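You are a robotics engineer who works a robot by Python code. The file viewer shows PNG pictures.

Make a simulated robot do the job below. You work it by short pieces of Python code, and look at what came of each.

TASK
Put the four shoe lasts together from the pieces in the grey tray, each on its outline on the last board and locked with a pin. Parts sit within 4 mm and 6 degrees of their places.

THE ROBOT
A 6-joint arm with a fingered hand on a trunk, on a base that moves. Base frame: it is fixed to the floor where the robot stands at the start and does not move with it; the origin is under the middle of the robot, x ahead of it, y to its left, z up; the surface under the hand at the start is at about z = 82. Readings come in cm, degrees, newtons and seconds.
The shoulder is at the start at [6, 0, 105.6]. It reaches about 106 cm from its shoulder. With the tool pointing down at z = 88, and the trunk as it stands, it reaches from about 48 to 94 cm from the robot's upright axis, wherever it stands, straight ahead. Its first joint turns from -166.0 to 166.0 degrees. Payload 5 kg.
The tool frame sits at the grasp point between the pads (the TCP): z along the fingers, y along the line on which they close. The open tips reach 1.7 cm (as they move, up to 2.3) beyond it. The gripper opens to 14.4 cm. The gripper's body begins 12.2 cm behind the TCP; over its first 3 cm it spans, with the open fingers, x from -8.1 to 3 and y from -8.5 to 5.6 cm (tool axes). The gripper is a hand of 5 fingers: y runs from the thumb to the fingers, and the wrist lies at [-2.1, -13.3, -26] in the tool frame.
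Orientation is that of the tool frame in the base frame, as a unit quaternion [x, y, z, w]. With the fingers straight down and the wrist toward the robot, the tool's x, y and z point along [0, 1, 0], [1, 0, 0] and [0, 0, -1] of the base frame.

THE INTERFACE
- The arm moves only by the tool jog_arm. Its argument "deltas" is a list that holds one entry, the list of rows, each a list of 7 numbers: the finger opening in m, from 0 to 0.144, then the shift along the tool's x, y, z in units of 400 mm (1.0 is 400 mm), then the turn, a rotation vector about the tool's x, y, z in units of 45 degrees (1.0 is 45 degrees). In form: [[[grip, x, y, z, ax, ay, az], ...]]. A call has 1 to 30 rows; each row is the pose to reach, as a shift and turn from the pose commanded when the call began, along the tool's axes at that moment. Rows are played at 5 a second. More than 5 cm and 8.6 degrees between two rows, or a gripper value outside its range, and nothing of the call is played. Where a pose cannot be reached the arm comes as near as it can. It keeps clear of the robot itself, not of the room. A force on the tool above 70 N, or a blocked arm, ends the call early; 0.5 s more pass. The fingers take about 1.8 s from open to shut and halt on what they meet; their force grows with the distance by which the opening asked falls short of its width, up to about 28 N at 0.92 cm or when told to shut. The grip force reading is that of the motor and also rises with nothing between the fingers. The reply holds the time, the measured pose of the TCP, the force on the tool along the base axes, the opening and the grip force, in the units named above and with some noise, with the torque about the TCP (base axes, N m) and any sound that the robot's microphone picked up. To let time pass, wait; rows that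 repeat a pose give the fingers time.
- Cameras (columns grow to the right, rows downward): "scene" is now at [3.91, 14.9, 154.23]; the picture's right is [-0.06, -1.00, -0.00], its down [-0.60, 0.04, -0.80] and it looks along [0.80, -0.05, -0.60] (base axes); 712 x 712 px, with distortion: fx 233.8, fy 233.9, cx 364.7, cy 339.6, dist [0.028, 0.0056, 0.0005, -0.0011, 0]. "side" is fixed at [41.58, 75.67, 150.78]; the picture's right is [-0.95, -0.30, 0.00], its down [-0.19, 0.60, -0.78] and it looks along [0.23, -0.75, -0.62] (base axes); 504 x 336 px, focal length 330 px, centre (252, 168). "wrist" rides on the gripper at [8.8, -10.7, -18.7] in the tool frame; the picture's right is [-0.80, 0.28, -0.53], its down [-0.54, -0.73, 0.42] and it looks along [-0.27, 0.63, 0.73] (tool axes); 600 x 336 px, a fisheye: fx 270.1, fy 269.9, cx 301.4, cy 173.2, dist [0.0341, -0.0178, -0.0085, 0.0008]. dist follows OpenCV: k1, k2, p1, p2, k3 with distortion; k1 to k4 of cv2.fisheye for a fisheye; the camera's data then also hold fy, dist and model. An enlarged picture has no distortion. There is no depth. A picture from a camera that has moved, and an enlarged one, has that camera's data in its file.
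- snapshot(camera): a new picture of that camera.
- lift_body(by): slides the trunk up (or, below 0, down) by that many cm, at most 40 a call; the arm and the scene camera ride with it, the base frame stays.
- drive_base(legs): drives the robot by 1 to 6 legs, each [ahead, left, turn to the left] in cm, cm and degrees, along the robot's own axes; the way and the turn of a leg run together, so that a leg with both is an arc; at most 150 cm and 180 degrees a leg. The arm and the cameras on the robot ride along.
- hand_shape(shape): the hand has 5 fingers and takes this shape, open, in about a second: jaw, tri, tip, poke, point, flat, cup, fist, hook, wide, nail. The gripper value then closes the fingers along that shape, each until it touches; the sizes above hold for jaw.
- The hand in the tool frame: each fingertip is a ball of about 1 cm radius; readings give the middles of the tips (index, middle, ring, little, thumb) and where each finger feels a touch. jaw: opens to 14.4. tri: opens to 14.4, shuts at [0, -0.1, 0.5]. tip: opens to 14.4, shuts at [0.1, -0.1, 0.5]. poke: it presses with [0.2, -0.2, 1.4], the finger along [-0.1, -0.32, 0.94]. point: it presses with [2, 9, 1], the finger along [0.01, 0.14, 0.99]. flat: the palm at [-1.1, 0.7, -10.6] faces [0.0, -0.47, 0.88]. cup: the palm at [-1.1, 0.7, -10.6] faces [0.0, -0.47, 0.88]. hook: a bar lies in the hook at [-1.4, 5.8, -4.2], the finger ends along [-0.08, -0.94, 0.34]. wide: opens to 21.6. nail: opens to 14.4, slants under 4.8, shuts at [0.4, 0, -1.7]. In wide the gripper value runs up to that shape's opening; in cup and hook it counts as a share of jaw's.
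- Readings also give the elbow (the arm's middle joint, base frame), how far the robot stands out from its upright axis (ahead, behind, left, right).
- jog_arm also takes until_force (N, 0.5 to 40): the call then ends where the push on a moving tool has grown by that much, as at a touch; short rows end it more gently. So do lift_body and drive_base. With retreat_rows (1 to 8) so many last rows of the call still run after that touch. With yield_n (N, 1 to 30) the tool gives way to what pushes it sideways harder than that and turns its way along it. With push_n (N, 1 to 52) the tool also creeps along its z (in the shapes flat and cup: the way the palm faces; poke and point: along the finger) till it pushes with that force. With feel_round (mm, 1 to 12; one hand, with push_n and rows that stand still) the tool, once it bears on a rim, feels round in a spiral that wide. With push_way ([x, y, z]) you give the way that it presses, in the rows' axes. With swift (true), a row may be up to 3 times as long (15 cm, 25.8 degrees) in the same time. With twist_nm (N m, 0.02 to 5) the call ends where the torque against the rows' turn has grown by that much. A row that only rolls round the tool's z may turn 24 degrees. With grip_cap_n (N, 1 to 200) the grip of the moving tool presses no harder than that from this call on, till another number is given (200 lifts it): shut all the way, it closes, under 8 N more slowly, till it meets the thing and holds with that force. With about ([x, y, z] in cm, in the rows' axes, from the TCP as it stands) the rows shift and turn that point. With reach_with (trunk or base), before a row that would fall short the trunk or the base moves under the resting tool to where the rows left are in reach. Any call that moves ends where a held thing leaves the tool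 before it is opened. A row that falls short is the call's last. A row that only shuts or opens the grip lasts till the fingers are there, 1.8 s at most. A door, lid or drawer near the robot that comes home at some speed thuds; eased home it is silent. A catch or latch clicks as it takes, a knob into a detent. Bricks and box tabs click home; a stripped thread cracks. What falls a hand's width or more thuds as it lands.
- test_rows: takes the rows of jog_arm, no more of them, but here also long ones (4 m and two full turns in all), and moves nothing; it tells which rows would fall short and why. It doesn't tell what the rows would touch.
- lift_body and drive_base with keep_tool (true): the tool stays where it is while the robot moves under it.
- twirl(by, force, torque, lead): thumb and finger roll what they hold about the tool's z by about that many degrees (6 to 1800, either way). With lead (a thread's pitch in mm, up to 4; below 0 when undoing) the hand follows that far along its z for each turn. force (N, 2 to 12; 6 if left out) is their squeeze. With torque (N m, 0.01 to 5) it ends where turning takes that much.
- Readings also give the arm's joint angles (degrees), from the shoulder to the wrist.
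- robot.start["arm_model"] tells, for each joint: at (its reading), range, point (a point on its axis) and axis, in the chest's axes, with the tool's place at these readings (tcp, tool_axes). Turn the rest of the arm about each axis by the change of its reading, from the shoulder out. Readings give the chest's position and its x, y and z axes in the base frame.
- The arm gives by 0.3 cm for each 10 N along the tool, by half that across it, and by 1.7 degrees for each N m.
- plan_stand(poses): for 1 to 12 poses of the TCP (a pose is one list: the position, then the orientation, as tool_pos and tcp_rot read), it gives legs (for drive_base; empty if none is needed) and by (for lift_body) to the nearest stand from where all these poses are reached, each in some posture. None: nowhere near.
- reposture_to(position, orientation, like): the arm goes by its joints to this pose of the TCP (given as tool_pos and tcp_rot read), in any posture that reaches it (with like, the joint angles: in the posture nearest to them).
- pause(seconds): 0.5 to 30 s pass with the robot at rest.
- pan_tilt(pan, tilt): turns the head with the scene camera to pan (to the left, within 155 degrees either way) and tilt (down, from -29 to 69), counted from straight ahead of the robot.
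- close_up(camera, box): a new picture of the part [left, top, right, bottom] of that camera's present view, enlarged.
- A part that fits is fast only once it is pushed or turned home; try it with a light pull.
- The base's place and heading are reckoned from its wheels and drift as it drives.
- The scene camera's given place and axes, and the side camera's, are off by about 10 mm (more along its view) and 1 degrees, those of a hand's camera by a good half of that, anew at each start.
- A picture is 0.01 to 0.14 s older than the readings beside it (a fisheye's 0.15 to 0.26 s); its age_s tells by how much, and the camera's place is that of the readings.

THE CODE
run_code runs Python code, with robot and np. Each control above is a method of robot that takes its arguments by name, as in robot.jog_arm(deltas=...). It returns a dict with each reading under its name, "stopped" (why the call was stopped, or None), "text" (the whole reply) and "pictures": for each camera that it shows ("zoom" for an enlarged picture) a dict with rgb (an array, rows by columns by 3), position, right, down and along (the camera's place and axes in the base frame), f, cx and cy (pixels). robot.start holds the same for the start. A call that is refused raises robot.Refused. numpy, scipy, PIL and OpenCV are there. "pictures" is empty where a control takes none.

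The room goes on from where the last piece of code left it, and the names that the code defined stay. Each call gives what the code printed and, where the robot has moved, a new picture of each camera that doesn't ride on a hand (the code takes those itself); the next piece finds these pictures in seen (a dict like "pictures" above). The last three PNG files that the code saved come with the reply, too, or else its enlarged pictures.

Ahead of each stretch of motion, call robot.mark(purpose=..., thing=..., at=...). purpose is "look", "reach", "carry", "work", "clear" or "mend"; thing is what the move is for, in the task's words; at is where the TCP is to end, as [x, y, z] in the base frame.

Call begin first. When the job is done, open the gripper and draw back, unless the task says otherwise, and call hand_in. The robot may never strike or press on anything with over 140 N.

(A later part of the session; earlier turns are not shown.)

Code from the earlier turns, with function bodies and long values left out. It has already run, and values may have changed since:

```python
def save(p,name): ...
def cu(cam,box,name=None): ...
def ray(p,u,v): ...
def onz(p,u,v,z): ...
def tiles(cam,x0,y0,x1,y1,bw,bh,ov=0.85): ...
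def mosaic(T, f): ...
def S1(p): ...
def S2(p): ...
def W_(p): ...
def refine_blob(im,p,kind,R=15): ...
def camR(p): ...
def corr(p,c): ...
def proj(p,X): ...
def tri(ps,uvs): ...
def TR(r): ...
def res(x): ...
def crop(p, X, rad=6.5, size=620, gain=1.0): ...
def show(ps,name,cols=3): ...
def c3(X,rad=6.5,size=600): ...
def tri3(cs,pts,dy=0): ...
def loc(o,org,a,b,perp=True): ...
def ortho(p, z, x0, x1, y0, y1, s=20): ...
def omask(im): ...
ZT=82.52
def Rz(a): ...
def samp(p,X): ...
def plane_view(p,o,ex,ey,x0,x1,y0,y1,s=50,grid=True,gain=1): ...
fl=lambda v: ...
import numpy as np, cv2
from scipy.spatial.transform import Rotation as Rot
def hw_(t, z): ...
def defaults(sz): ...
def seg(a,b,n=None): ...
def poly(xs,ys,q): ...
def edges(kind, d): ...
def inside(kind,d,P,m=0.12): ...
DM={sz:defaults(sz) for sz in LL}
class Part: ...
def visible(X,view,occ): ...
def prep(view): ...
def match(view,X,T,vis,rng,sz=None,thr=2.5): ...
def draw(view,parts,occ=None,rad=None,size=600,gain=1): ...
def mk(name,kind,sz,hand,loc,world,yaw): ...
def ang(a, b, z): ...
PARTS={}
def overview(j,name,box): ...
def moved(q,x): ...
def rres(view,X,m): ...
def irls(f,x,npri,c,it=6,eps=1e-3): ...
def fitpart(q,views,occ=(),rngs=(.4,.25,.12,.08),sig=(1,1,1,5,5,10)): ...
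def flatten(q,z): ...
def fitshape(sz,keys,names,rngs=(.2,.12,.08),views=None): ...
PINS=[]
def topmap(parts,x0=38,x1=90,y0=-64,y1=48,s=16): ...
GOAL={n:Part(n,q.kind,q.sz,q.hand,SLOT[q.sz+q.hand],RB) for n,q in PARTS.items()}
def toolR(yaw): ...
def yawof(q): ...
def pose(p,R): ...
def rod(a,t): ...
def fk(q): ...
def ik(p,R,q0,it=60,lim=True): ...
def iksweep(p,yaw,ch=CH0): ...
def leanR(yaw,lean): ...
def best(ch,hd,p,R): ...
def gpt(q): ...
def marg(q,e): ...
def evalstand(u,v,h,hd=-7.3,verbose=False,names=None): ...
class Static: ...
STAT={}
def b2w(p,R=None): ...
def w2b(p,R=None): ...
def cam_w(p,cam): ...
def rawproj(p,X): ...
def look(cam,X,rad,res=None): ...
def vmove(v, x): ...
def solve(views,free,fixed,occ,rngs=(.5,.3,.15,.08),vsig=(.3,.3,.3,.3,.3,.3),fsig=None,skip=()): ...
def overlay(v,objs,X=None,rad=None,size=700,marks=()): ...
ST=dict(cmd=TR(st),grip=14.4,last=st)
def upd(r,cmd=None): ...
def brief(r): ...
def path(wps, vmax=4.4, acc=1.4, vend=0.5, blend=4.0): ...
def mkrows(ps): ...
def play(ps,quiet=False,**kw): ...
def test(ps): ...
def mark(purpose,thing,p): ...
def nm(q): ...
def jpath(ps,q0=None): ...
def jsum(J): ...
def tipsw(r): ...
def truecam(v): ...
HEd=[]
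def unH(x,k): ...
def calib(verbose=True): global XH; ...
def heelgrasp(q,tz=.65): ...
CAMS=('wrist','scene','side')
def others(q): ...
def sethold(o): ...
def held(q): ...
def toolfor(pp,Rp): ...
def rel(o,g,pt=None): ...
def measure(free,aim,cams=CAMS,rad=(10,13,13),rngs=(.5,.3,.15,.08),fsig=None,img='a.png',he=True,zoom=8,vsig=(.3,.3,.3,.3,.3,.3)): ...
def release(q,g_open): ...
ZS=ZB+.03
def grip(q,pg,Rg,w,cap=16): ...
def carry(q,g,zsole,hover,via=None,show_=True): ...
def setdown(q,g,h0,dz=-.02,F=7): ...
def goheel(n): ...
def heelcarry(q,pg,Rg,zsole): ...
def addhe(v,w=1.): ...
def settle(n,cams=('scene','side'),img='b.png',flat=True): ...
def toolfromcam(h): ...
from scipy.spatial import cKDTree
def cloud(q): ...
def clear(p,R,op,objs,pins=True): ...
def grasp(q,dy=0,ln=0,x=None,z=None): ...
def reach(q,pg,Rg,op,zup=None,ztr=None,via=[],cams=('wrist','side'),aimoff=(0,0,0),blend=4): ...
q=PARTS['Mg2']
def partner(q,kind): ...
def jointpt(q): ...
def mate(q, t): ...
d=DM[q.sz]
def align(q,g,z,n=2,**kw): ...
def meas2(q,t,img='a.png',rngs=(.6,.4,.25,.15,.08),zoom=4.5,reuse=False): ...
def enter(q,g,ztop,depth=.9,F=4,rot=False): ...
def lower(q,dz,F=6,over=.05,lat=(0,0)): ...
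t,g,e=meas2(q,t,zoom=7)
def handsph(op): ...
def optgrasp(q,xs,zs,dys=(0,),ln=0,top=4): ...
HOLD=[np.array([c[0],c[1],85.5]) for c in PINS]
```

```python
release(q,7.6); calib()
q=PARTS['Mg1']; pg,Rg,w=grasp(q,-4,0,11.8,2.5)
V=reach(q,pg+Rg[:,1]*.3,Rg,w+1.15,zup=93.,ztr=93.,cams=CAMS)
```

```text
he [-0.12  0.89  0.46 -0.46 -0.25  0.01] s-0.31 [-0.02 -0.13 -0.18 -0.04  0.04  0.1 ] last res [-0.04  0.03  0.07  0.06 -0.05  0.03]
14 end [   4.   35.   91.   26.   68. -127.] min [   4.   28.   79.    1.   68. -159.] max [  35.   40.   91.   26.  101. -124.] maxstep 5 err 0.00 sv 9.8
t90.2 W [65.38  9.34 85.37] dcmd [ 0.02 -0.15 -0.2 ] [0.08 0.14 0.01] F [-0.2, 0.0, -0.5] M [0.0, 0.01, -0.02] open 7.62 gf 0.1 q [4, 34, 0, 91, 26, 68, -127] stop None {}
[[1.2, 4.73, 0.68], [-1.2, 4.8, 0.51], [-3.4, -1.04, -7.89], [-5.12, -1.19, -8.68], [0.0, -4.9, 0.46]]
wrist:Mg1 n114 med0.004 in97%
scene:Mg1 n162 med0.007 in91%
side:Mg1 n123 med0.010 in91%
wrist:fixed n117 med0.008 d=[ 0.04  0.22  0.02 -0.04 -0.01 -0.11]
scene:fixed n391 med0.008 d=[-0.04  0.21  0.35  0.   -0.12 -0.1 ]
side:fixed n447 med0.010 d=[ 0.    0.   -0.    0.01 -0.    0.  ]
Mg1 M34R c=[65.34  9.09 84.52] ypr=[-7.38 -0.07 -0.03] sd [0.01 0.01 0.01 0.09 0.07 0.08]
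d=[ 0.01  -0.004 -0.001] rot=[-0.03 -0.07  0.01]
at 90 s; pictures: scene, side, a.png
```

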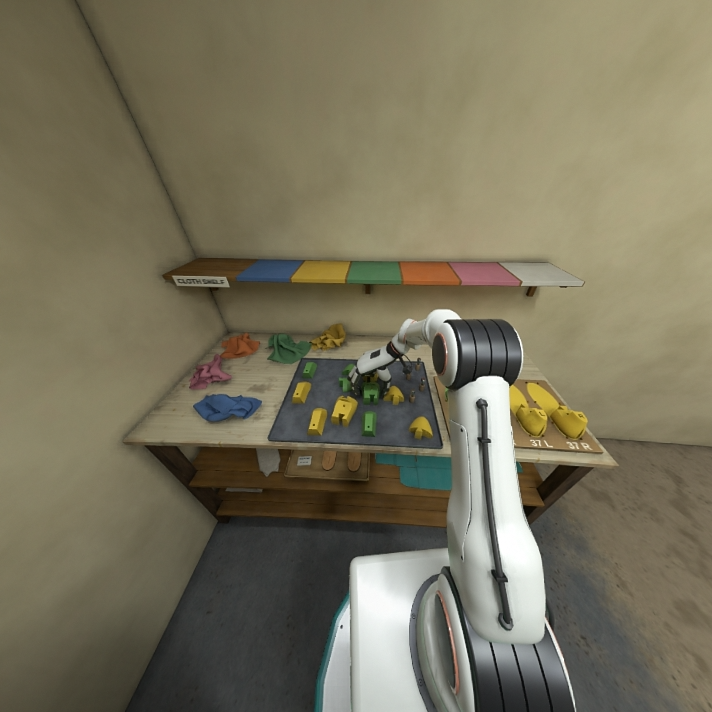

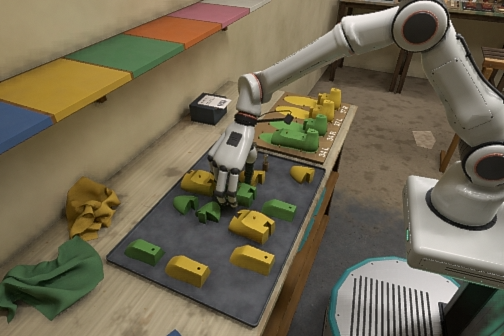

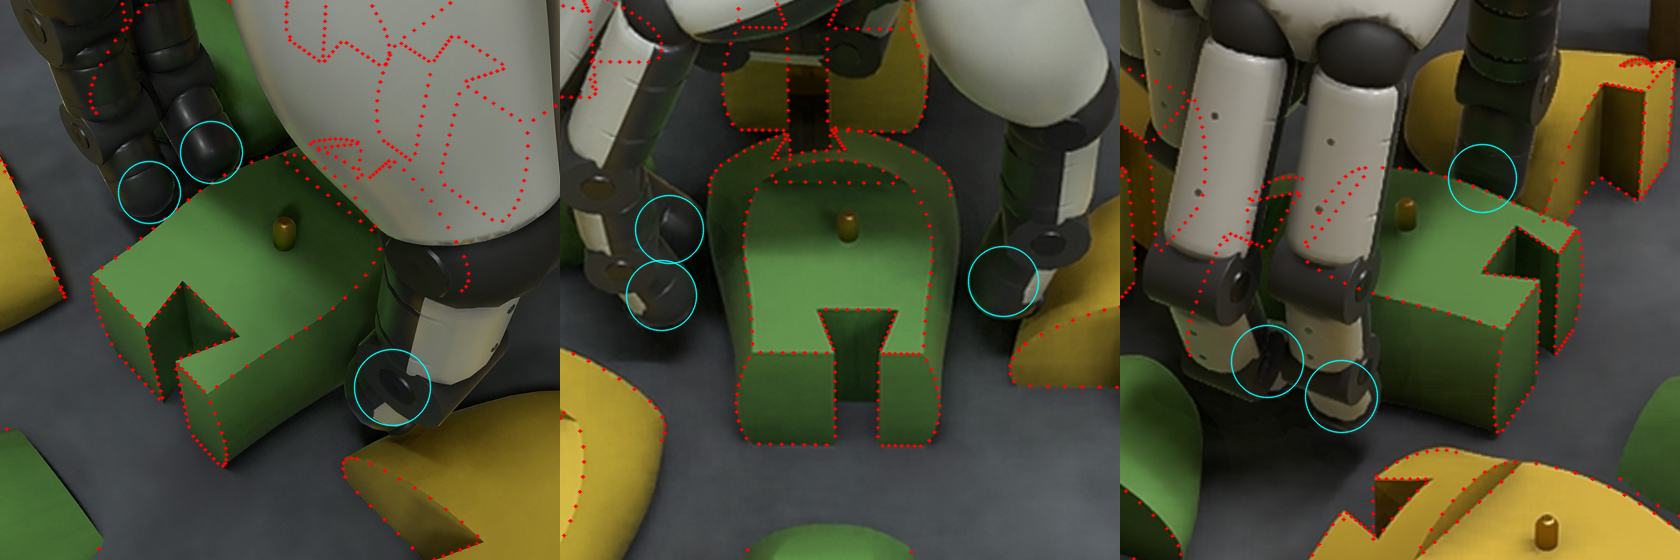

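```python
def wait(s=.6): r=robot.pause(seconds=s); upd(r); return r
def pickmeas(q,cams=CAMS):
    V,O=measure([q],q.w(q.cen()),cams=cams,img=None,rngs=(.6,.4,.25,.15,.08)); print('moved by grip',rel(O[0],q)); sethold(O[0]); return O[0]
def allthree(r): return all(r['touch'][i] for i in (0,1,4)) if 'touch' in r else False
calib(False)
r=grip(q,pg+Rg[:,1]*.1-[0,0,.15],Rg,w+.6,cap=18); assert allthree(r)
pickmeas(q)
t=partner(q,'H'); g=mate(q,t); d=DM[q.sz]
r=carry(q,g,90.3,d['hs']+.45); wait()
t,g,e=meas2(q,t)
```

```text
t91.5 W [65.14  9.41 85.3 ] dcmd [-0.18  0.11 -0.12] [0.08 0.13 0.01] F [-0.2, 0.4, 1.1] M [0.02, -0.02, -0.01] open 6.28 gf 9.6 q [4, 35, 0, 91, 26, 68, -127] stop None {'touch': [[1.04, 2.89, 0.84], None, None, None, [-0.01, -3.38, 0.71]]}
[[1.16, 3.67, 0.65], [-1.15, 4.34, 0.6], [-3.4, -1.04, -7.89], [-5.26, -1.14, -8.79], [0.07, -4.41, 0.42]]
Traceback (most recent call last):
  File "code54", line 7, in <module>
    r=grip(q,pg+Rg[:,1]*.1-[0,0,.15],Rg,w+.6,cap=18); assert allthree(r)
                                                             ~~~~~~~~^^^
AssertionError
at 91 s; pictures: scene, side
```

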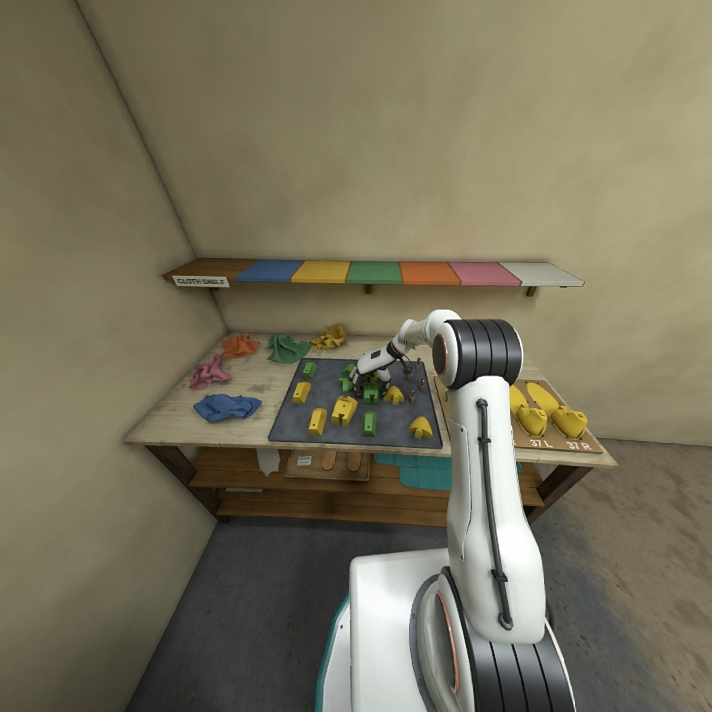

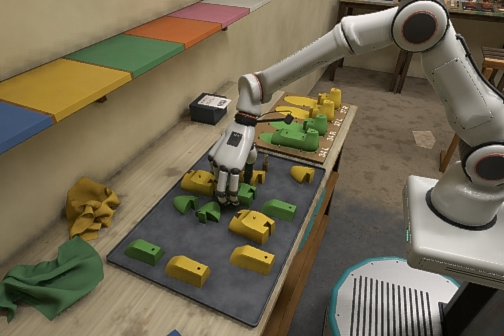

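```python
r=wait(.6); brief(r); print(r['fingertips'])
V,O=measure([q],q.w(q.cen()),rngs=(.9,.6,.4,.25,.15,.08)); print('moved by grip',rel(O[0],q)); sethold(O[0])
```

```text
t92.1 W [65.14  9.4  85.28] dcmd [-0.18  0.1  -0.14] [0.08 0.13 0.01] F [0.1, -0.6, 0.3] M [0.03, -0.03, -0.03] open 5.91 gf 18.2 q [4, 35, 0, 91, 26, 68, -127] stop None {'touch': [[1.07, 2.94, 0.76], [-1.22, 3.5, 0.78], None, None, [0.05, -3.16, 0.67]]}
[[1.3, 3.69, 0.46], [-1.16, 4.15, 0.47], [-3.51, -1.07, -8.46], [-5.13, -0.98, -9.34], [-0.02, -4.03, 0.39]]
wrist:Mg1 n122 med0.007 in98%
scene:Mg1 n169 med0.007 in90%
side:Mg1 n125 med0.009 in93%
wrist:fixed n129 med0.010 d=[ 0.06 -0.01  0.08 -0.18 -0.02 -0.05]
scene:fixed n402 med0.008 d=[-0.03  0.18  0.32 -0.   -0.12 -0.1 ]
side:fixed n456 med0.010 d=[ 0.   -0.   -0.01  0.   -0.01  0.  ]
Mg1 M34R c=[65.35  9.08 84.53] ypr=[-7.5  -0.11 -0.17] sd [0.01 0.01 0.01 0.16 0.1  0.09]
moved by grip d=[ 0.022 -0.014  0.002] rot=[-0.17 -0.11 -0.12]
at 92 s; pictures: scene, side, a.png
```

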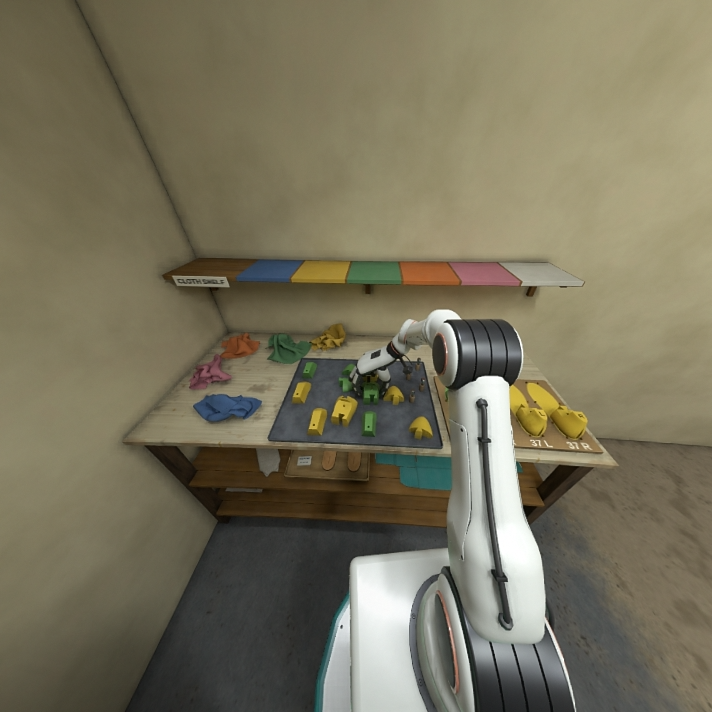

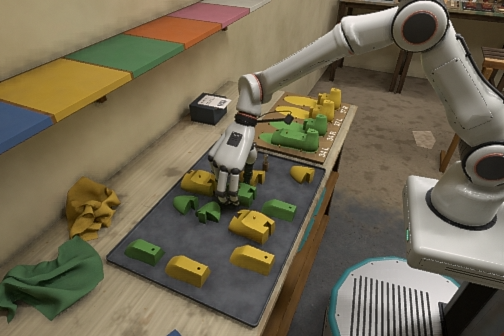

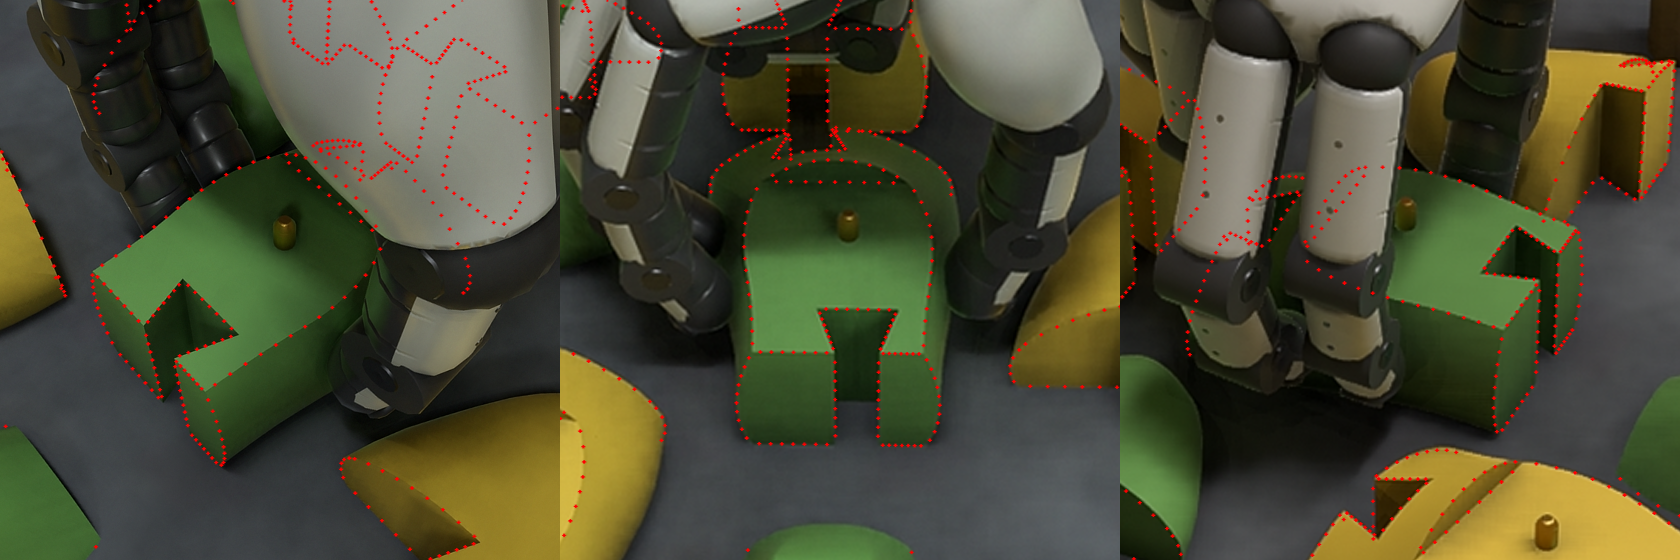

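```python
def grip(q,pg,Rg,w,cap=18):
    pc,Rc=b2w(*ST['cmd']); mark('reach',nm(q),pg)
    r=play([((pc+pg)/2,Rg,(ST['grip']+w)/2),(pg,Rg,w),(pg,Rg,0)],grip_cap_n=cap,quiet=True)
    for k in range(2):
        if not allthree(r) or r['grasp_force']<cap*.85: r=wait(.5)
    brief(r); print(r['fingertips']); return r
t=partner(q,'H'); g=mate(q,t); d=DM[q.sz]
r=carry(q,g,90.3,d['hs']+.5); wait()
t,g,e=meas2(q,t)
```

```text
16 end [  43.   47.   62.   -5.  112. -163.] min [   4.   28.   62.   -6.   69. -163.] max [  43.   47.   91.   26.  114. -124.] maxstep 5 err 0.00 sv 7.7
t96.5 W [ 56.78 -33.13  91.03] dcmd [-0.1   0.1   0.18] [ 0.14  0.14 -0.15] F [-0.3, 0.2, -1.4] M [0.03, -0.01, 0.01] open 5.83 gf 17.7 q [43, 46, 0, 63, -6, 112, -162] stop None {'touch': [[1.07, 3.02, 0.66], [-1.31, 3.43, 0.8], None, None, [0.01, -3.18, 0.59]]}
wrist:Mg1 n124 med0.006 in96%
wrist:HgR n101 med0.009 in95%
scene:Mg1 n150 med0.006 in94%
scene:HgR n85 med0.007 in88%
side:Mg1 n122 med0.018 in74%
side:HgR n96 med0.007 in88%
wrist:fixed n289 med0.008 d=[-0.06  0.1  -0.05  0.03 -0.03 -0.06]
scene:fixed n347 med0.009 d=[-0.18  0.17  0.3   0.02 -0.14 -0.1 ]
side:fixed n463 med0.010 d=[ 0.01 -0.07 -0.05  0.01 -0.11 -0.01]
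Mg1 M34R c=[ 56.8  -33.2   90.16] ypr=[-9.14  0.8   0.24] sd [0.01 0.01 0.01 0.16 0.11 0.1 ]
HgR H34R c=[ 49.5  -32.46  86.63] ypr=[-7.55  0.   -0.02] sd [0.01 0.01 0.01 0.08 0.08 0.13]
JOINT d=[-0.167  0.335  4.752] rot=[ 0.25  0.79 -1.32]  partner d=[-0.003  0.119 -0.007] rot=[-0.02  0.   -0.29]
at 97 s; pictures: scene, side, a.png
```

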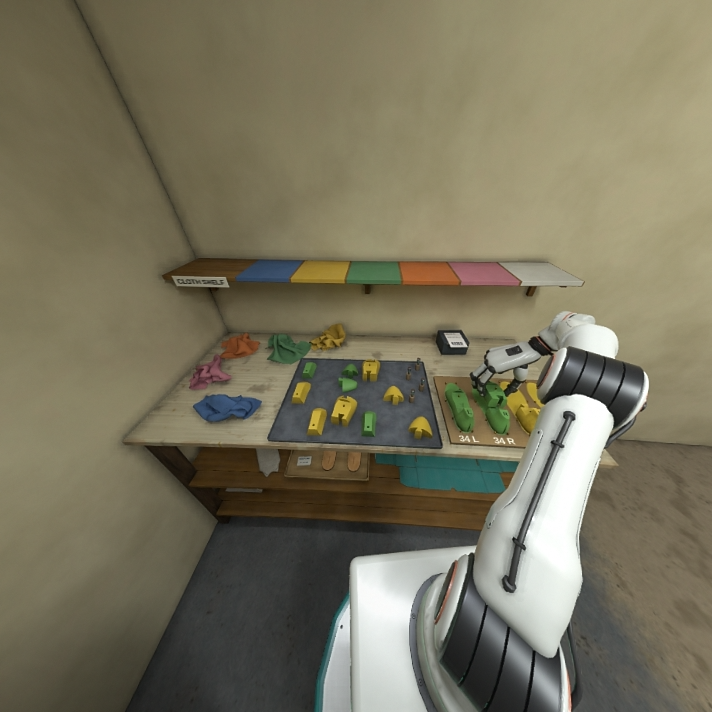

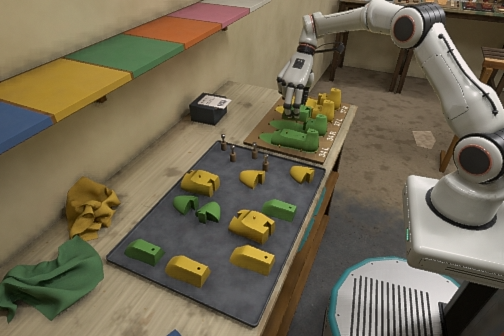

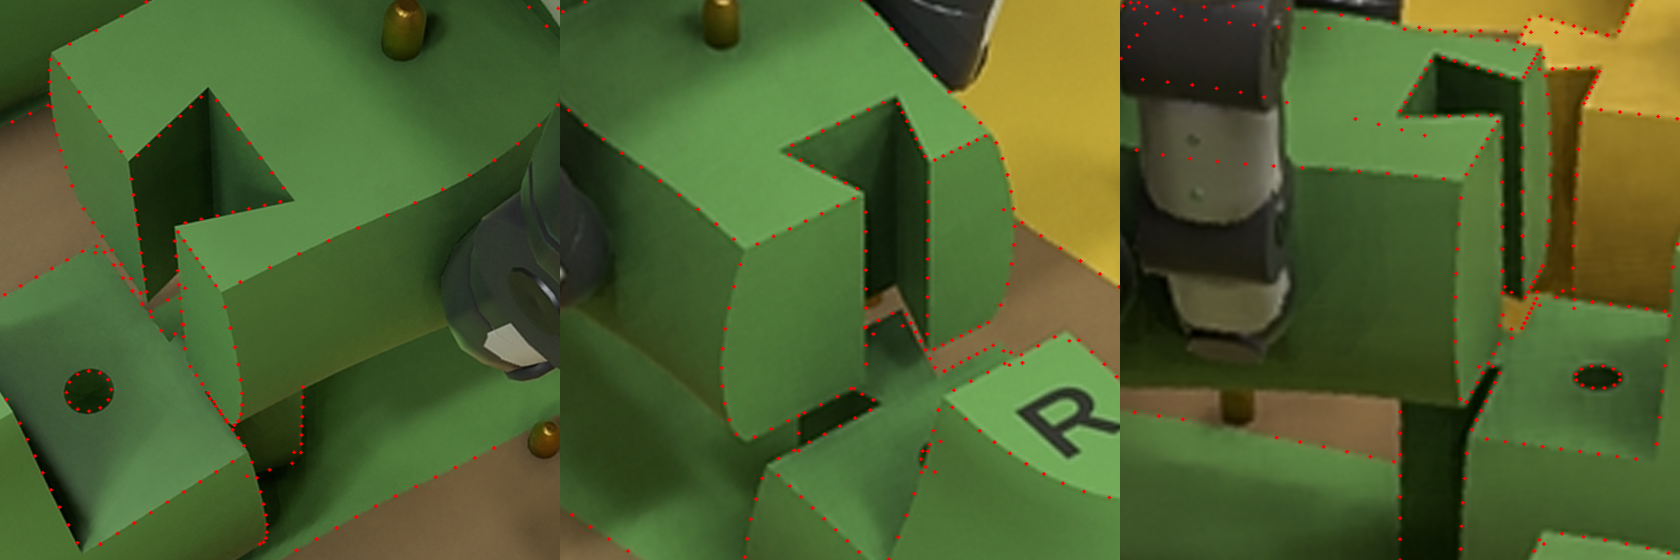

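```python
def slide(q,g,ztop,F=4,rot=False,over=.03):
    cw=b2w(*ST['cmd']); h=held(q); J=jointpt(q); e=h.w(J)-g.w(J); z0=e[2]
    if rot: p1,R1=toolfor(g.p+[0,0,z0],g.R)
    else: p1,R1=cw[0]-[e[0],e[1],0],cw[1]
    Rm=Rot.from_matrix([cw[1],R1]).mean().as_matrix(); za=min(ztop+.12,z0)
    n=max(int(np.ceil((ztop-.55-.3)/.5)),1)
    zs=np.r_[np.linspace(z0,za,4)[2:],ztop+.04,ztop-.05,ztop-.15,ztop-.3,np.linspace(ztop-.55,.3,n+1),.1,-over,-over]
    ps=[((cw[0]+p1)/2,Rm,0),(p1+[0,0,(za-z0)/3],R1,0)]+[(p1+[0,0,z-z0],R1,0) for z in zs]
    mark('carry',nm(q),p1-[0,0,z0]); return play(ps,until_force=F)
def tiltof(q,g): return np.abs(np.degrees(Rot.from_matrix(g.R.T@held(q).R).as_rotvec())).max()
r=align(q,g,d['hs']+.25,n=3); wait(); t,g,e=meas2(q,t,img=None)
if np.abs(e[:2]).max()<.16 and e[2]>d['hs']+.05:
    r=slide(q,g,d['hs'],rot=tiltof(q,g)>.6); wait(.5) if r['stopped'] else None; t,g,e=meas2(q,t,zoom=7)
```

```text
t98.1 W [ 56.97 -33.38  90.49] dcmd [0.01 0.1  0.09] [-0.17  0.03 -0.32] F [-1.2, -0.8, -2.2] M [0.0, 0.01, -0.02] open 5.85 gf 18.1 q [43, 47, 0, 62, -6, 112, -164] stop None {'touch': [[1.05, 3.03, 0.73], [-1.42, 3.46, 0.64], None, None, [0.1, -3.14, 0.52]]}
wrist:Mg1 n124 med0.007 in97%
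wrist:HgR n101 med0.011 in92%
scene:Mg1 n140 med0.006 in95%
scene:HgR n82 med0.008 in95%
side:Mg1 n126 med0.021 in66%
side:HgR n93 med0.008 in89%
wrist:fixed n282 med0.008 d=[-0.14  0.14 -0.06  0.04 -0.12  0.01]
scene:fixed n348 med0.008 d=[-0.18  0.17  0.3   0.02 -0.14 -0.1 ]
side:fixed n476 med0.010 d=[ 0.01 -0.09 -0.06  0.01 -0.1  -0.01]
Mg1 M34R c=[ 57.01 -33.54  89.63] ypr=[-7.36 -0.06 -0.07] sd [0.01 0.01 0.01 0.17 0.11 0.1 ]
HgR H34R c=[ 49.5  -32.46  86.63] ypr=[-7.47 -0.   -0.05] sd [0.01 0.01 0.01 0.08 0.08 0.13]
JOINT d=[ 0.119 -0.104  4.175] rot=[-0.07 -0.06  0.43]  partner d=[ 0.006  0.12  -0.008] rot=[-0.05 -0.   -0.21]
t102.7 W [ 56.77 -33.32  86.23] dcmd [-0.09  0.04  0.04] [-0.17  0.03 -0.32] F [1.3, 0.2, -1.4] M [0.0, -0.01, -0.03] open 5.83 gf 17.5 q [43, 49, 0, 65, -3, 106, -164] stop None {'touch': [[1.14, 3.02, 0.69], [-1.43, 3.52, 0.65], None, None, [-0.01, -3.21, 0.61]]}
wrist:Mg1 n86 med0.006 in95%
wrist:HgR n105 med0.013 in93%
scene:Mg1 n88 med0.013 in82%
scene:HgR n78 med0.017 in90%
side:Mg1 n68 med0.015 in82%
side:HgR n90 med0.010 in93%
wrist:fixed n226 med0.008 d=[ 0.01  0.06 -0.   -0.01 -0.02 -0.  ]
scene:fixed n329 med0.009 d=[-0.16  0.16  0.28 -0.01 -0.16 -0.11]
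side:fixed n400 med0.011 d=[ 0.02 -0.03 -0.02 -0.01 -0.12 -0.  ]
Mg1 M34R c=[ 56.9  -33.43  85.44] ypr=[-6.9   0.11 -0.18] sd [0.01 0.01 0.01 0.2  0.15 0.14]
HgR H34R c=[ 49.49 -32.5   86.63] ypr=[-8.02  0.01 -0.1 ] sd [0.01 0.01 0.01 0.09 0.08 0.13]
JOINT d=[0.008 0.034 0.   ] rot=[-0.18  0.11  0.9 ]  partner d=[-0.011  0.039 -0.007] rot=[-0.1   0.01 -0.76]
at 103 s; pictures: scene, side, a.png
```

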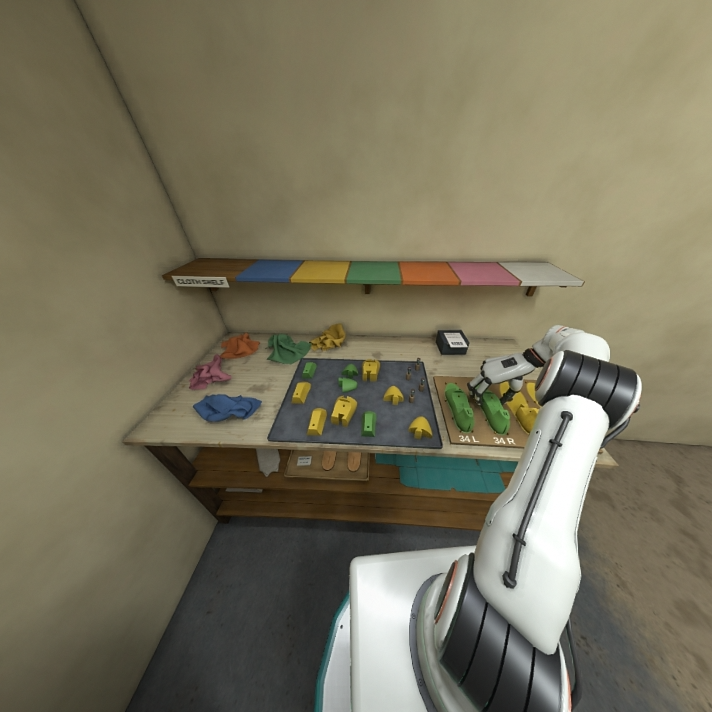

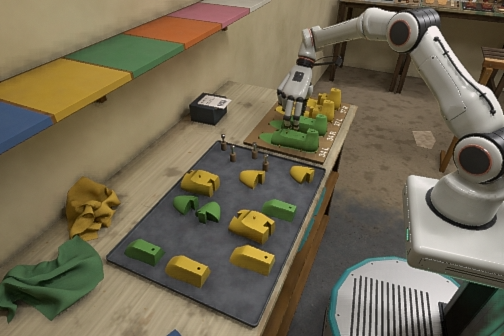

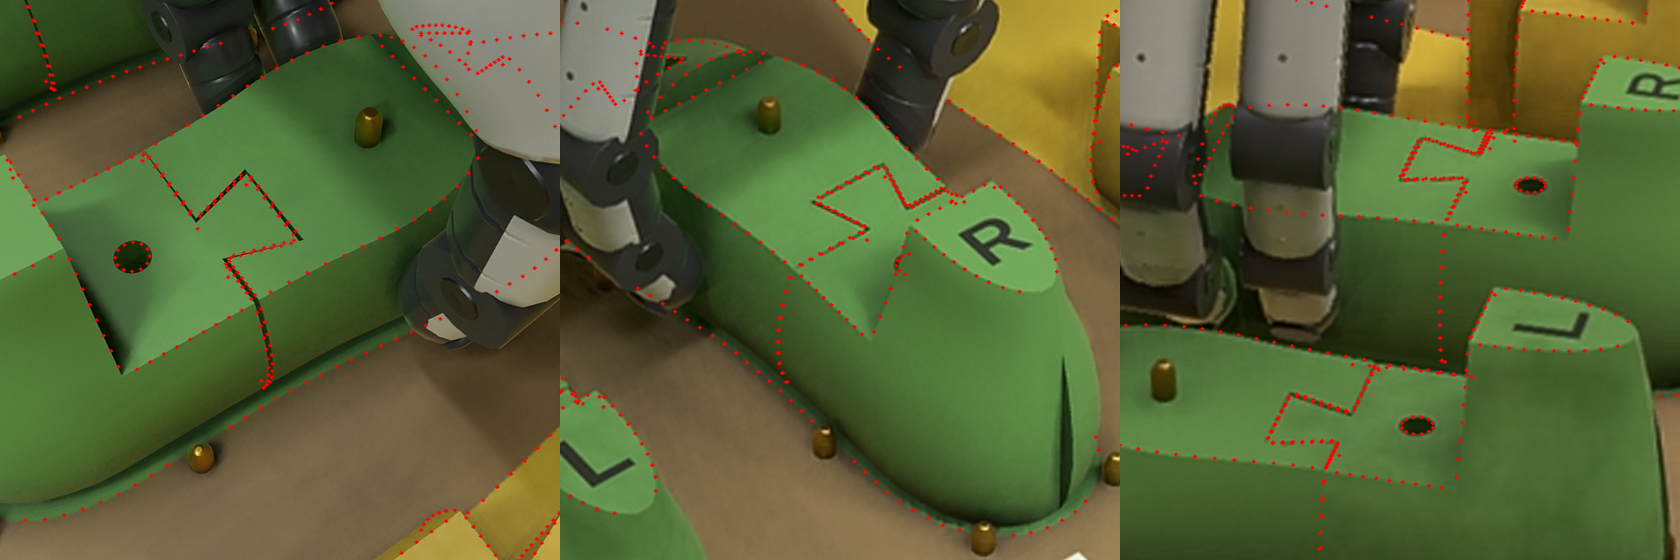

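```python
PARTS[q.name]=held(q); flatten(PARTS[q.name],ZS)
release(q,7.4); calib()
q=PARTS['Bg2']; pg,Rg,w=grasp(q,0,0,8.7,DM['34']['hs']+1.55); print(w,clear(pg,Rg,w+1.8,list(PARTS.values())))
V=reach(q,pg,Rg,w+1.8,zup=94.,ztr=93.,cams=CAMS)
```

```text
he [-0.11  0.88  0.51 -0.46 -0.24 -0.  ] s-0.35 [-0.06 -0.11 -0.14 -0.04  0.03  0.09] last res [-0.03 -0.01  0.    0.02  0.   -0.  ]
3.41491693182054 {'My2': 0.45, 'Bg2': 0.62}
17 end [   3.   20.  116.   33.   61. -136.] min [   3.   12.   63.   -6.   61. -164.] max [  43.   49.  116.   33.  113. -131.] maxstep 8 err 0.01 sv 7.8
t108.8 W [52.74 11.33 84.57] dcmd [ 0.18  0.23 -0.05] [-0.14  0.15  0.04] F [-0.6, -0.1, -0.4] M [0.01, 0.02, -0.01] open 5.27 gf 0.1 q [2, 20, 0, 116, 33, 61, -135] stop None {}
[[1.28, 3.62, 0.47], [-1.21, 3.62, 0.5], [-3.57, -1.02, -7.97], [-5.13, -1.25, -8.76], [0.04, -3.72, 0.43]]
wrist:Bg2 n69 med0.006 in97%
scene:Bg2 n63 med0.014 in95%
side:Bg2 n60 med0.014 in78%
wrist:fixed n16 med0.006 d=[-0.07 -0.33 -0.02  0.38 -0.01  0.55]
scene:fixed n168 med0.031 d=[ 0.52 -0.09 -0.55  0.41 -0.52  0.69]
side:fixed n202 med0.023 d=[-0.03 -0.78 -0.49  0.77 -0.1   0.41]
Bg2 B34L c=[52.69 10.78 84.02] ypr=[-6.81  0.04  0.02] sd [0.02 0.02 0.02 0.09 0.09 0.17]
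d=[-0.051 -0.294  0.036] rot=[0.02 0.04 0.59]
at 109 s; pictures: scene, side, a.png
```

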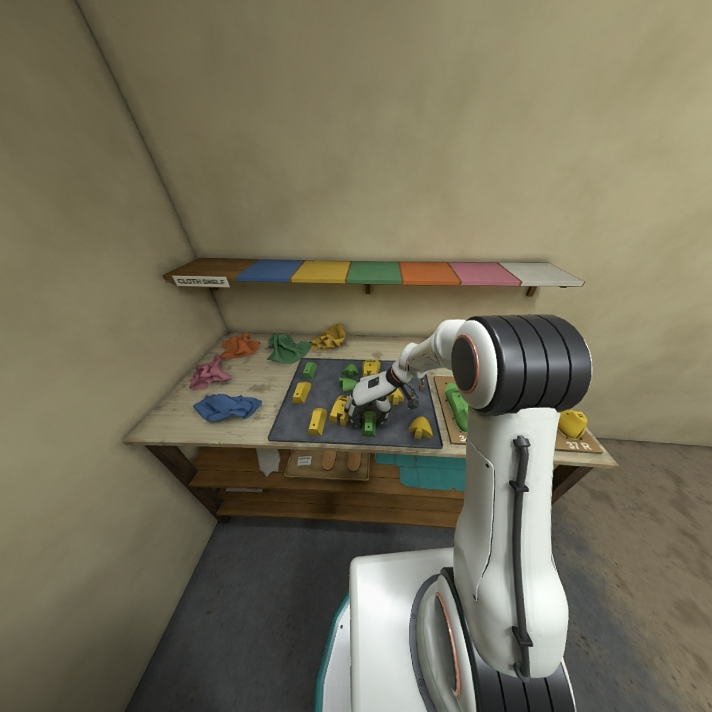

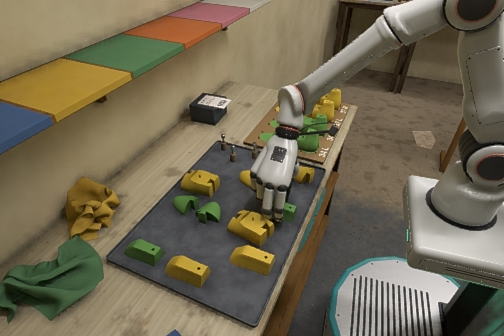

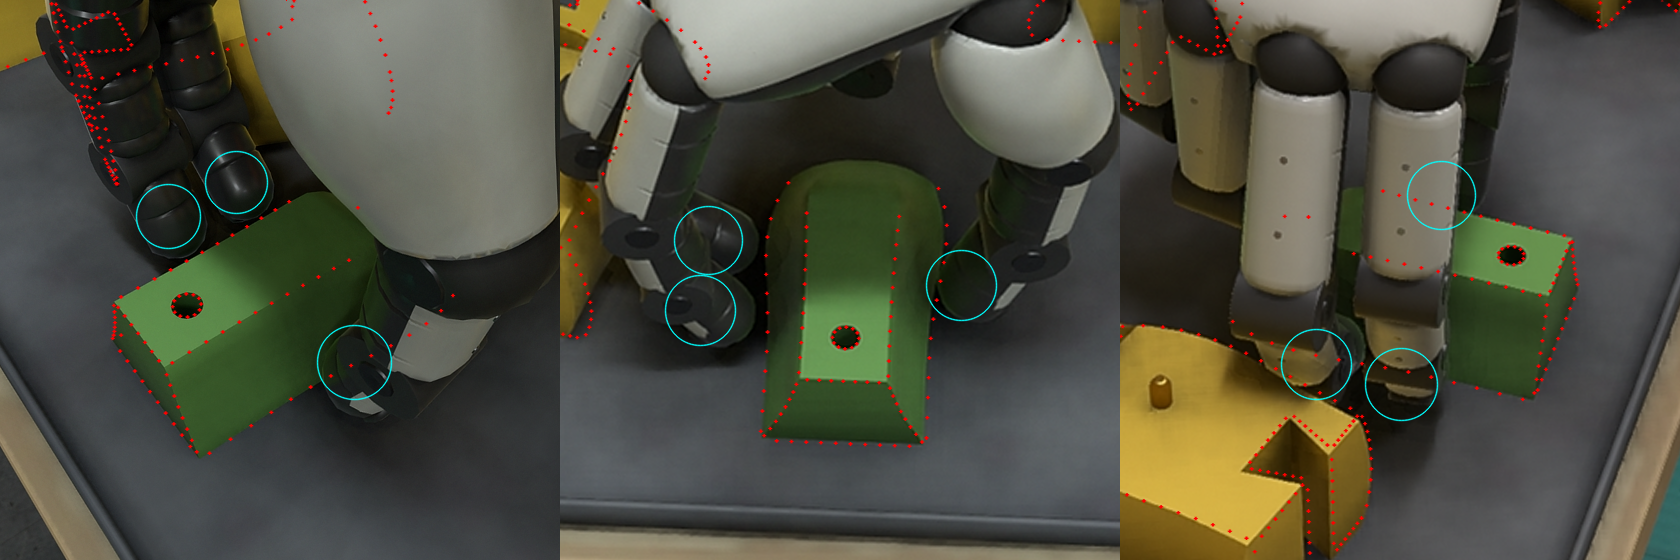

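```python
HEd.pop()
VS={'wrist':(.3,.3,.3,.3,.3,.3),'scene':(.3,.3,.3,.2,.2,.2),'side':(.03,.03,.03,.02,.02,.02)}
def measure(free,aim,cams=CAMS,rad=(10,13,13),rngs=(.5,.3,.15,.08),fsig=None,img='a.png',he=True,zoom=8,vsig=None,quiet=False):
    vs=[look(c,aim,rad[CAMS.index(c)]) for c in cams]; fn=[o.name for o in free]; fixed=[p for p in PARTS.values() if p.name not in fn]
    sg=[VS[c] if (vsig is None or c=='side') else vsig for c in cams]
    V,O,info=solve(vs,free,fixed+list(STAT.values()),[],rngs=rngs,vsig=sg,fsig=fsig); print(' | '.join(info))
    for o in O: print(o.desc(),'sd',o.sd.round(2))
    if img: show([overlay(v,O+fixed+list(STAT.values()),rad=zoom,size=500) for v in V],img,len(V))
    ST['V']=V; ST['vs']=vs
    return V,O
FL=(1,1,.02,.1,.1,5)
flatten(PARTS['Bg2'],ZT)
V,O=measure([PARTS['Bg2'],PARTS['My2']],np.array([55,15,85.]),rad=(12,18,18),rngs=(.7,.5,.3,.15,.08),fsig=[FL,FL],zoom=11)
print(rel(O[1],PARTS['My2'])); PARTS['Bg2'],PARTS['My2']=O
```

```text
wrist:Bg2 n68 med0.005 in99% | scene:Bg2 n86 med0.006 in98% | scene:My2 n156 med0.006 in88% | side:Bg2 n60 med0.009 in97% | side:My2 n178 med0.009 in86% | wrist:fixed n137 med0.005 d=[ 0.02 -0.04 -0.09 -0.02  0.09  0.07] | scene:fixed n442 med0.008 d=[-0.09  0.2   0.37  0.04 -0.09 -0.08] | side:fixed n346 med0.008 d=[ 0.   -0.   -0.01  0.   -0.    0.  ]
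Bg2 B34L c=[52.78 11.06 83.98] ypr=[-7.34  0.   -0.01] sd [0.01 0.01 0.01 0.09 0.09 0.13]
My2 M37R c=[57.93 19.98 84.74] ypr=[-2.26e+01 -5.00e-02 -1.00e-02] sd [0.01 0.01 0.01 0.09 0.07 0.08]
d=[-0.005  0.52   0.008] rot=[-0.01 -0.05 -3.34]
at 109 s; pictures: a.png
```

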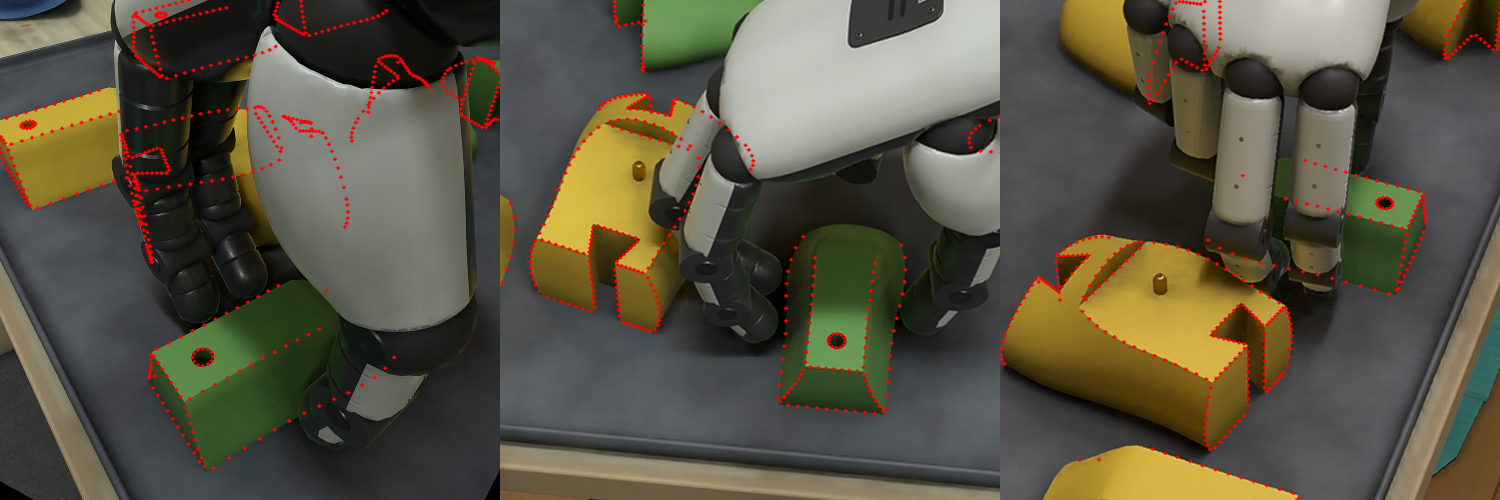

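```python
pt,Rt=b2w(*TR(ST['last'])); v=look('scene',pt+[0,1.5,3],7); V1,_,_=solve([v],[],list(PARTS.values()),[],vsig=[VS['scene']]); v=V1[0]
im=plane_view(v,pt+Rt[:,0]*(-.25),Rt[:,1],-Rt[:,2],-9,11,-3,11,s=40,gain=1.3); im2=plane_view(v,pt+Rt[:,0]*(2.2),Rt[:,1],-Rt[:,2],-9,11,-3,11,s=40,gain=1.3)
show([im,im2],'a.png',2); print(ST['last']['fingertips'])
```

```text
[[1.28, 3.62, 0.47], [-1.21, 3.62, 0.5], [-3.57, -1.02, -7.97], [-5.13, -1.25, -8.76], [0.04, -3.72, 0.43]]
at 109 s; pictures: a.png
```

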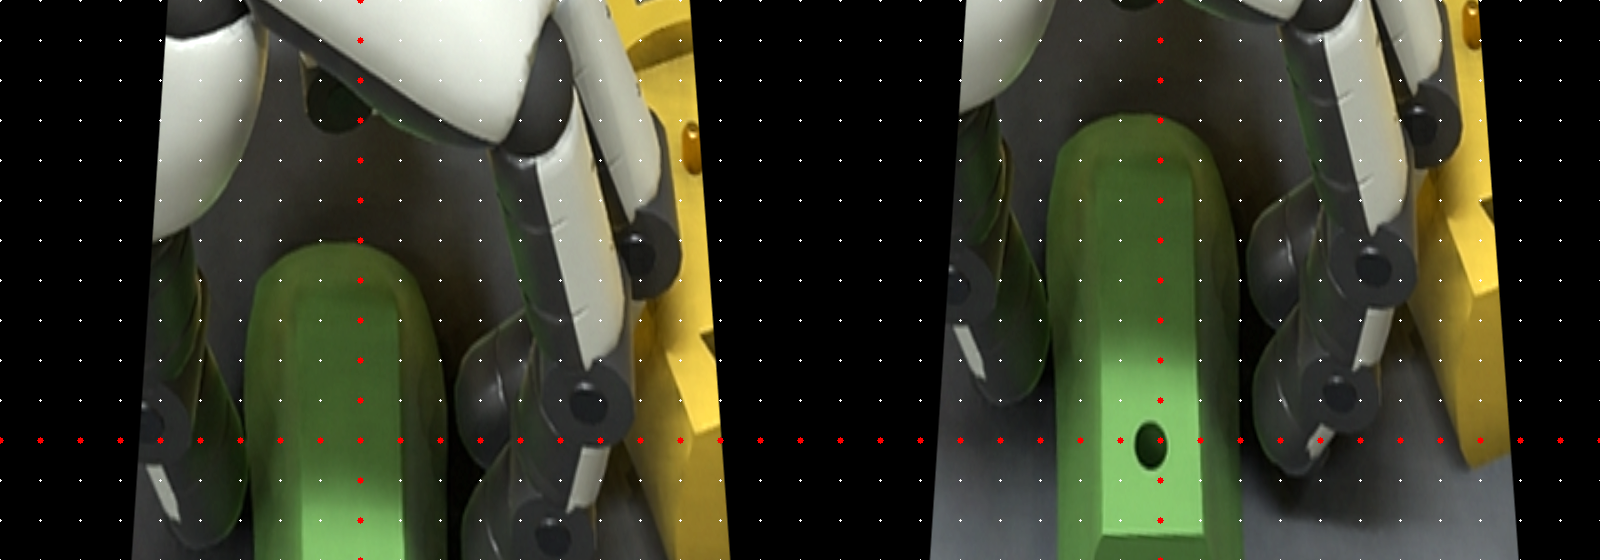

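```python
def handsph(op):
    S=[];y=op/2+.95; k=np.interp(y,[2,3.6,8.2],[1.15,1,.35])
    for x,a,b in ((1.25,1.15,2.0),(-1.22,1.7,3.5)):
        K=np.array([[x,y,.55,.95],[x,y+a*(.4+.6*k),-1.15,1.1],[x,y+b*k,-4.5,1.2],[x,y+.5,-9,1.3]])
        for i in range(3): S+=list(np.linspace(K[i],K[i+1],6))
        S+=[[x+.55,y+.3,1.55,.15],[x-.55,y+.3,1.55,.15]]
    K=np.array([[0,-y-.15,.45,1.0],[0,-y-1.4,-1.8,1.2],[0,-y-2.1,-6.6,1.4]])
    for i in range(2): S+=list(np.linspace(K[i],K[i+1],6))
    S+=[[.55,-y-.7,1.35,.15],[-.55,-y-.7,1.35,.15],[-3.5,-1,-7.9,1.2],[-5.1,-1.1,-8.6,1.2],[-3.8,2,-7.5,1.5],[-6,2,-8,1.5]]
    return np.array(S)
PEG={'37':12.86,'34':11.79}
def jointpt(q):
    d=DM[q.sz]
    return {'M':np.array([d['xf']+.85,-d['to'],0]),'T':np.array([d['xf']+d['lm']+.09-.8,d['fo'],0]),'B':np.array([PEG[q.sz],-.2,d['hs']])}[q.kind]*q.mir
def mateB(q):
    H=partner(q,'H').copy(); M=partner(q,'M').copy(); flatten(H,ZS); flatten(M,ZS); d=DM[q.sz]
    a=np.array([d['xf']-d['xh'],0,0]); b=jointpt(q)*[1,1,0]; A=H.w(a); B=M.w(b)
    yw=np.degrees(np.arctan2(*(B-A)[1::-1])-np.arctan2(*(b-a)[1::-1])); g=q.copy(); g.R=Rz(yw); g.p=(A+B)/2-g.R@(a+b)/2
    g.stretch=np.linalg.norm(B-A)-np.linalg.norm(b-a); return g
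def measB(q,img='a.png',zoom=6.5):
    h=held(q); H=partner(q,'H').copy(); M=partner(q,'M').copy(); flatten(H,ZS); flatten(M,ZS); d=DM[q.sz]; FP=(.3,.3,.02,.1,.1,2)
    V,O=measure([h,H,M],h.w([d['xf'],0,d['hs']+1]),fsig=[(1,1,1,5,5,10),FP,FP],img=img,rngs=(.6,.4,.25,.15,.08),zoom=zoom,rad=(11,12,12))
    sethold(O[0]); PARTS[H.name]=O[1]; PARTS[M.name]=O[2]; addhe(V[0]); g=mateB(q); J=jointpt(q); a=[d['xf']-d['xh'],0,d['hs']]
    print('PEG',rel(O[0],g,J),'HOLE',rel(O[0],g,a),'stretch %.3f'%g.stretch,'heel',rel(O[1],GOAL[H.name]),'mid',rel(O[2],GOAL[M.name])); return g,g.R.T@(O[0].w(J)-g.w(J))
def shifted(g,dx=0,dy=0,dz=0): k=g.copy(); k.p=g.p+g.R@[dx,dy,dz]; return k
q=PARTS['Bg2']; pg,Rg,w=grasp(q,0,0,8.7,DM['34']['hs']+1.55)
r=grip(q,pg,Rg,w+.7,cap=14); assert allthree(r)
pickmeas(q)
g=mateB(q)
r=carry(q,shifted(g,.55),91.3,1.5); wait()
g,e=measB(q)
```

```text
t111.3 W [52.69 11.17 84.72] dcmd [0.13 0.08 0.1 ] [-0.13  0.15 -0.14] F [-0.4, 0.9, 2.5] M [0.0, 0.0, -0.03] open 3.45 gf 7.3 q [3, 20, 0, 116, 32, 61, -135] stop None {'touch': [[1.23, 2.0, 0.87], [-1.15, 2.11, 0.91], None, None, [0.03, -1.79, 0.78]]}
[[1.18, 2.79, 0.64], [-1.22, 2.91, 0.59], [-3.63, -0.94, -8.75], [-5.19, -0.99, -9.49], [0.06, -2.72, 0.4]]
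wrist:Bg2 n72 med0.004 in100% | scene:Bg2 n84 med0.006 in99% | side:Bg2 n61 med0.008 in97% | wrist:fixed n45 med0.008 d=[-0.06 -0.07 -0.02 -0.03  0.01  0.05] | scene:fixed n240 med0.007 d=[-0.05  0.21  0.32  0.02 -0.1  -0.09] | side:fixed n260 med0.008 d=[ 0.    0.   -0.01  0.   -0.    0.  ]
Bg2 B34L c=[52.78 11.2  83.99] ypr=[-7.37 -0.04 -0.11] sd [0.01 0.01 0.02 0.23 0.18 0.14]
moved by grip d=[-0.013  0.135  0.005] rot=[-0.1  -0.04 -0.03]
14 end [  36.   34.   83.    2.  100. -159.] min [   3.   12.   83.    1.   62. -159.] max [  36.   34.  116.   32.  102. -131.] maxstep 5 err 0.00 sv 10.2
t115.2 W [ 55.72 -22.27  90.96] dcmd [-0.03 -0.03 -0.09] [-0.24  0.13  0.31] F [-0.5, 0.0, -0.9] M [0.0, -0.03, -0.02] open 3.63 gf 7.2 q [36, 34, 0, 83, 2, 100, -159] stop None {'touch': [[1.24, 2.02, 0.72], [-1.22, 2.0, 0.83], None, None, [0.05, -1.77, 0.71]]}
wrist:Bg2 n74 med0.009 in93% | wrist:HgL n54 med0.006 in91% | wrist:Mg2 n24 med0.009 in79% | scene:Bg2 n68 med0.007 in99% | scene:HgL n49 med0.007 in92% | scene:Mg2 n22 med0.016 in73% | side:Bg2 n67 med0.010 in84% | side:HgL n51 med0.010 in94% | side:Mg2 n58 med0.012 in76% | wrist:fixed n195 med0.006 d=[-0.   -0.05  0.02 -0.03 -0.03 -0.05] | scene:fixed n256 med0.012 d=[-0.15  0.19  0.31 -0.03 -0.1  -0.09] | side:fixed n376 med0.011 d=[ 0.01  0.01 -0.01 -0.   -0.01 -0.01]
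Bg2 B34L c=[ 55.79 -22.21  90.13] ypr=[-7.42 -0.57 -0.44] sd [0.01 0.01 0.01 0.26 0.17 0.16]
HgL H34L c=[ 50.96 -21.44  86.64] ypr=[-7.19  0.01  0.01] sd [0.01 0.01 0.01 0.09 0.09 0.19]
Mg2 M34L c=[ 58.3  -22.41  85.45] ypr=[-6.64  0.03  0.  ] sd [0.01 0.01 0.01 0.09 0.09 0.17]
PEG d=[ 0.387 -0.14   1.247] rot=[-0.44 -0.57  0.12] HOLE d=[ 0.387 -0.153  1.189] rot=[-0.44 -0.57  0.12] stretch -0.060 heel d=[ 0.052 -0.034  0.005] rot=[0.01 0.01 0.07] mid d=[-0.005 -0.062  0.002] rot=[0.   0.03 0.63]
at 116 s; pictures: scene, side, a.png
```

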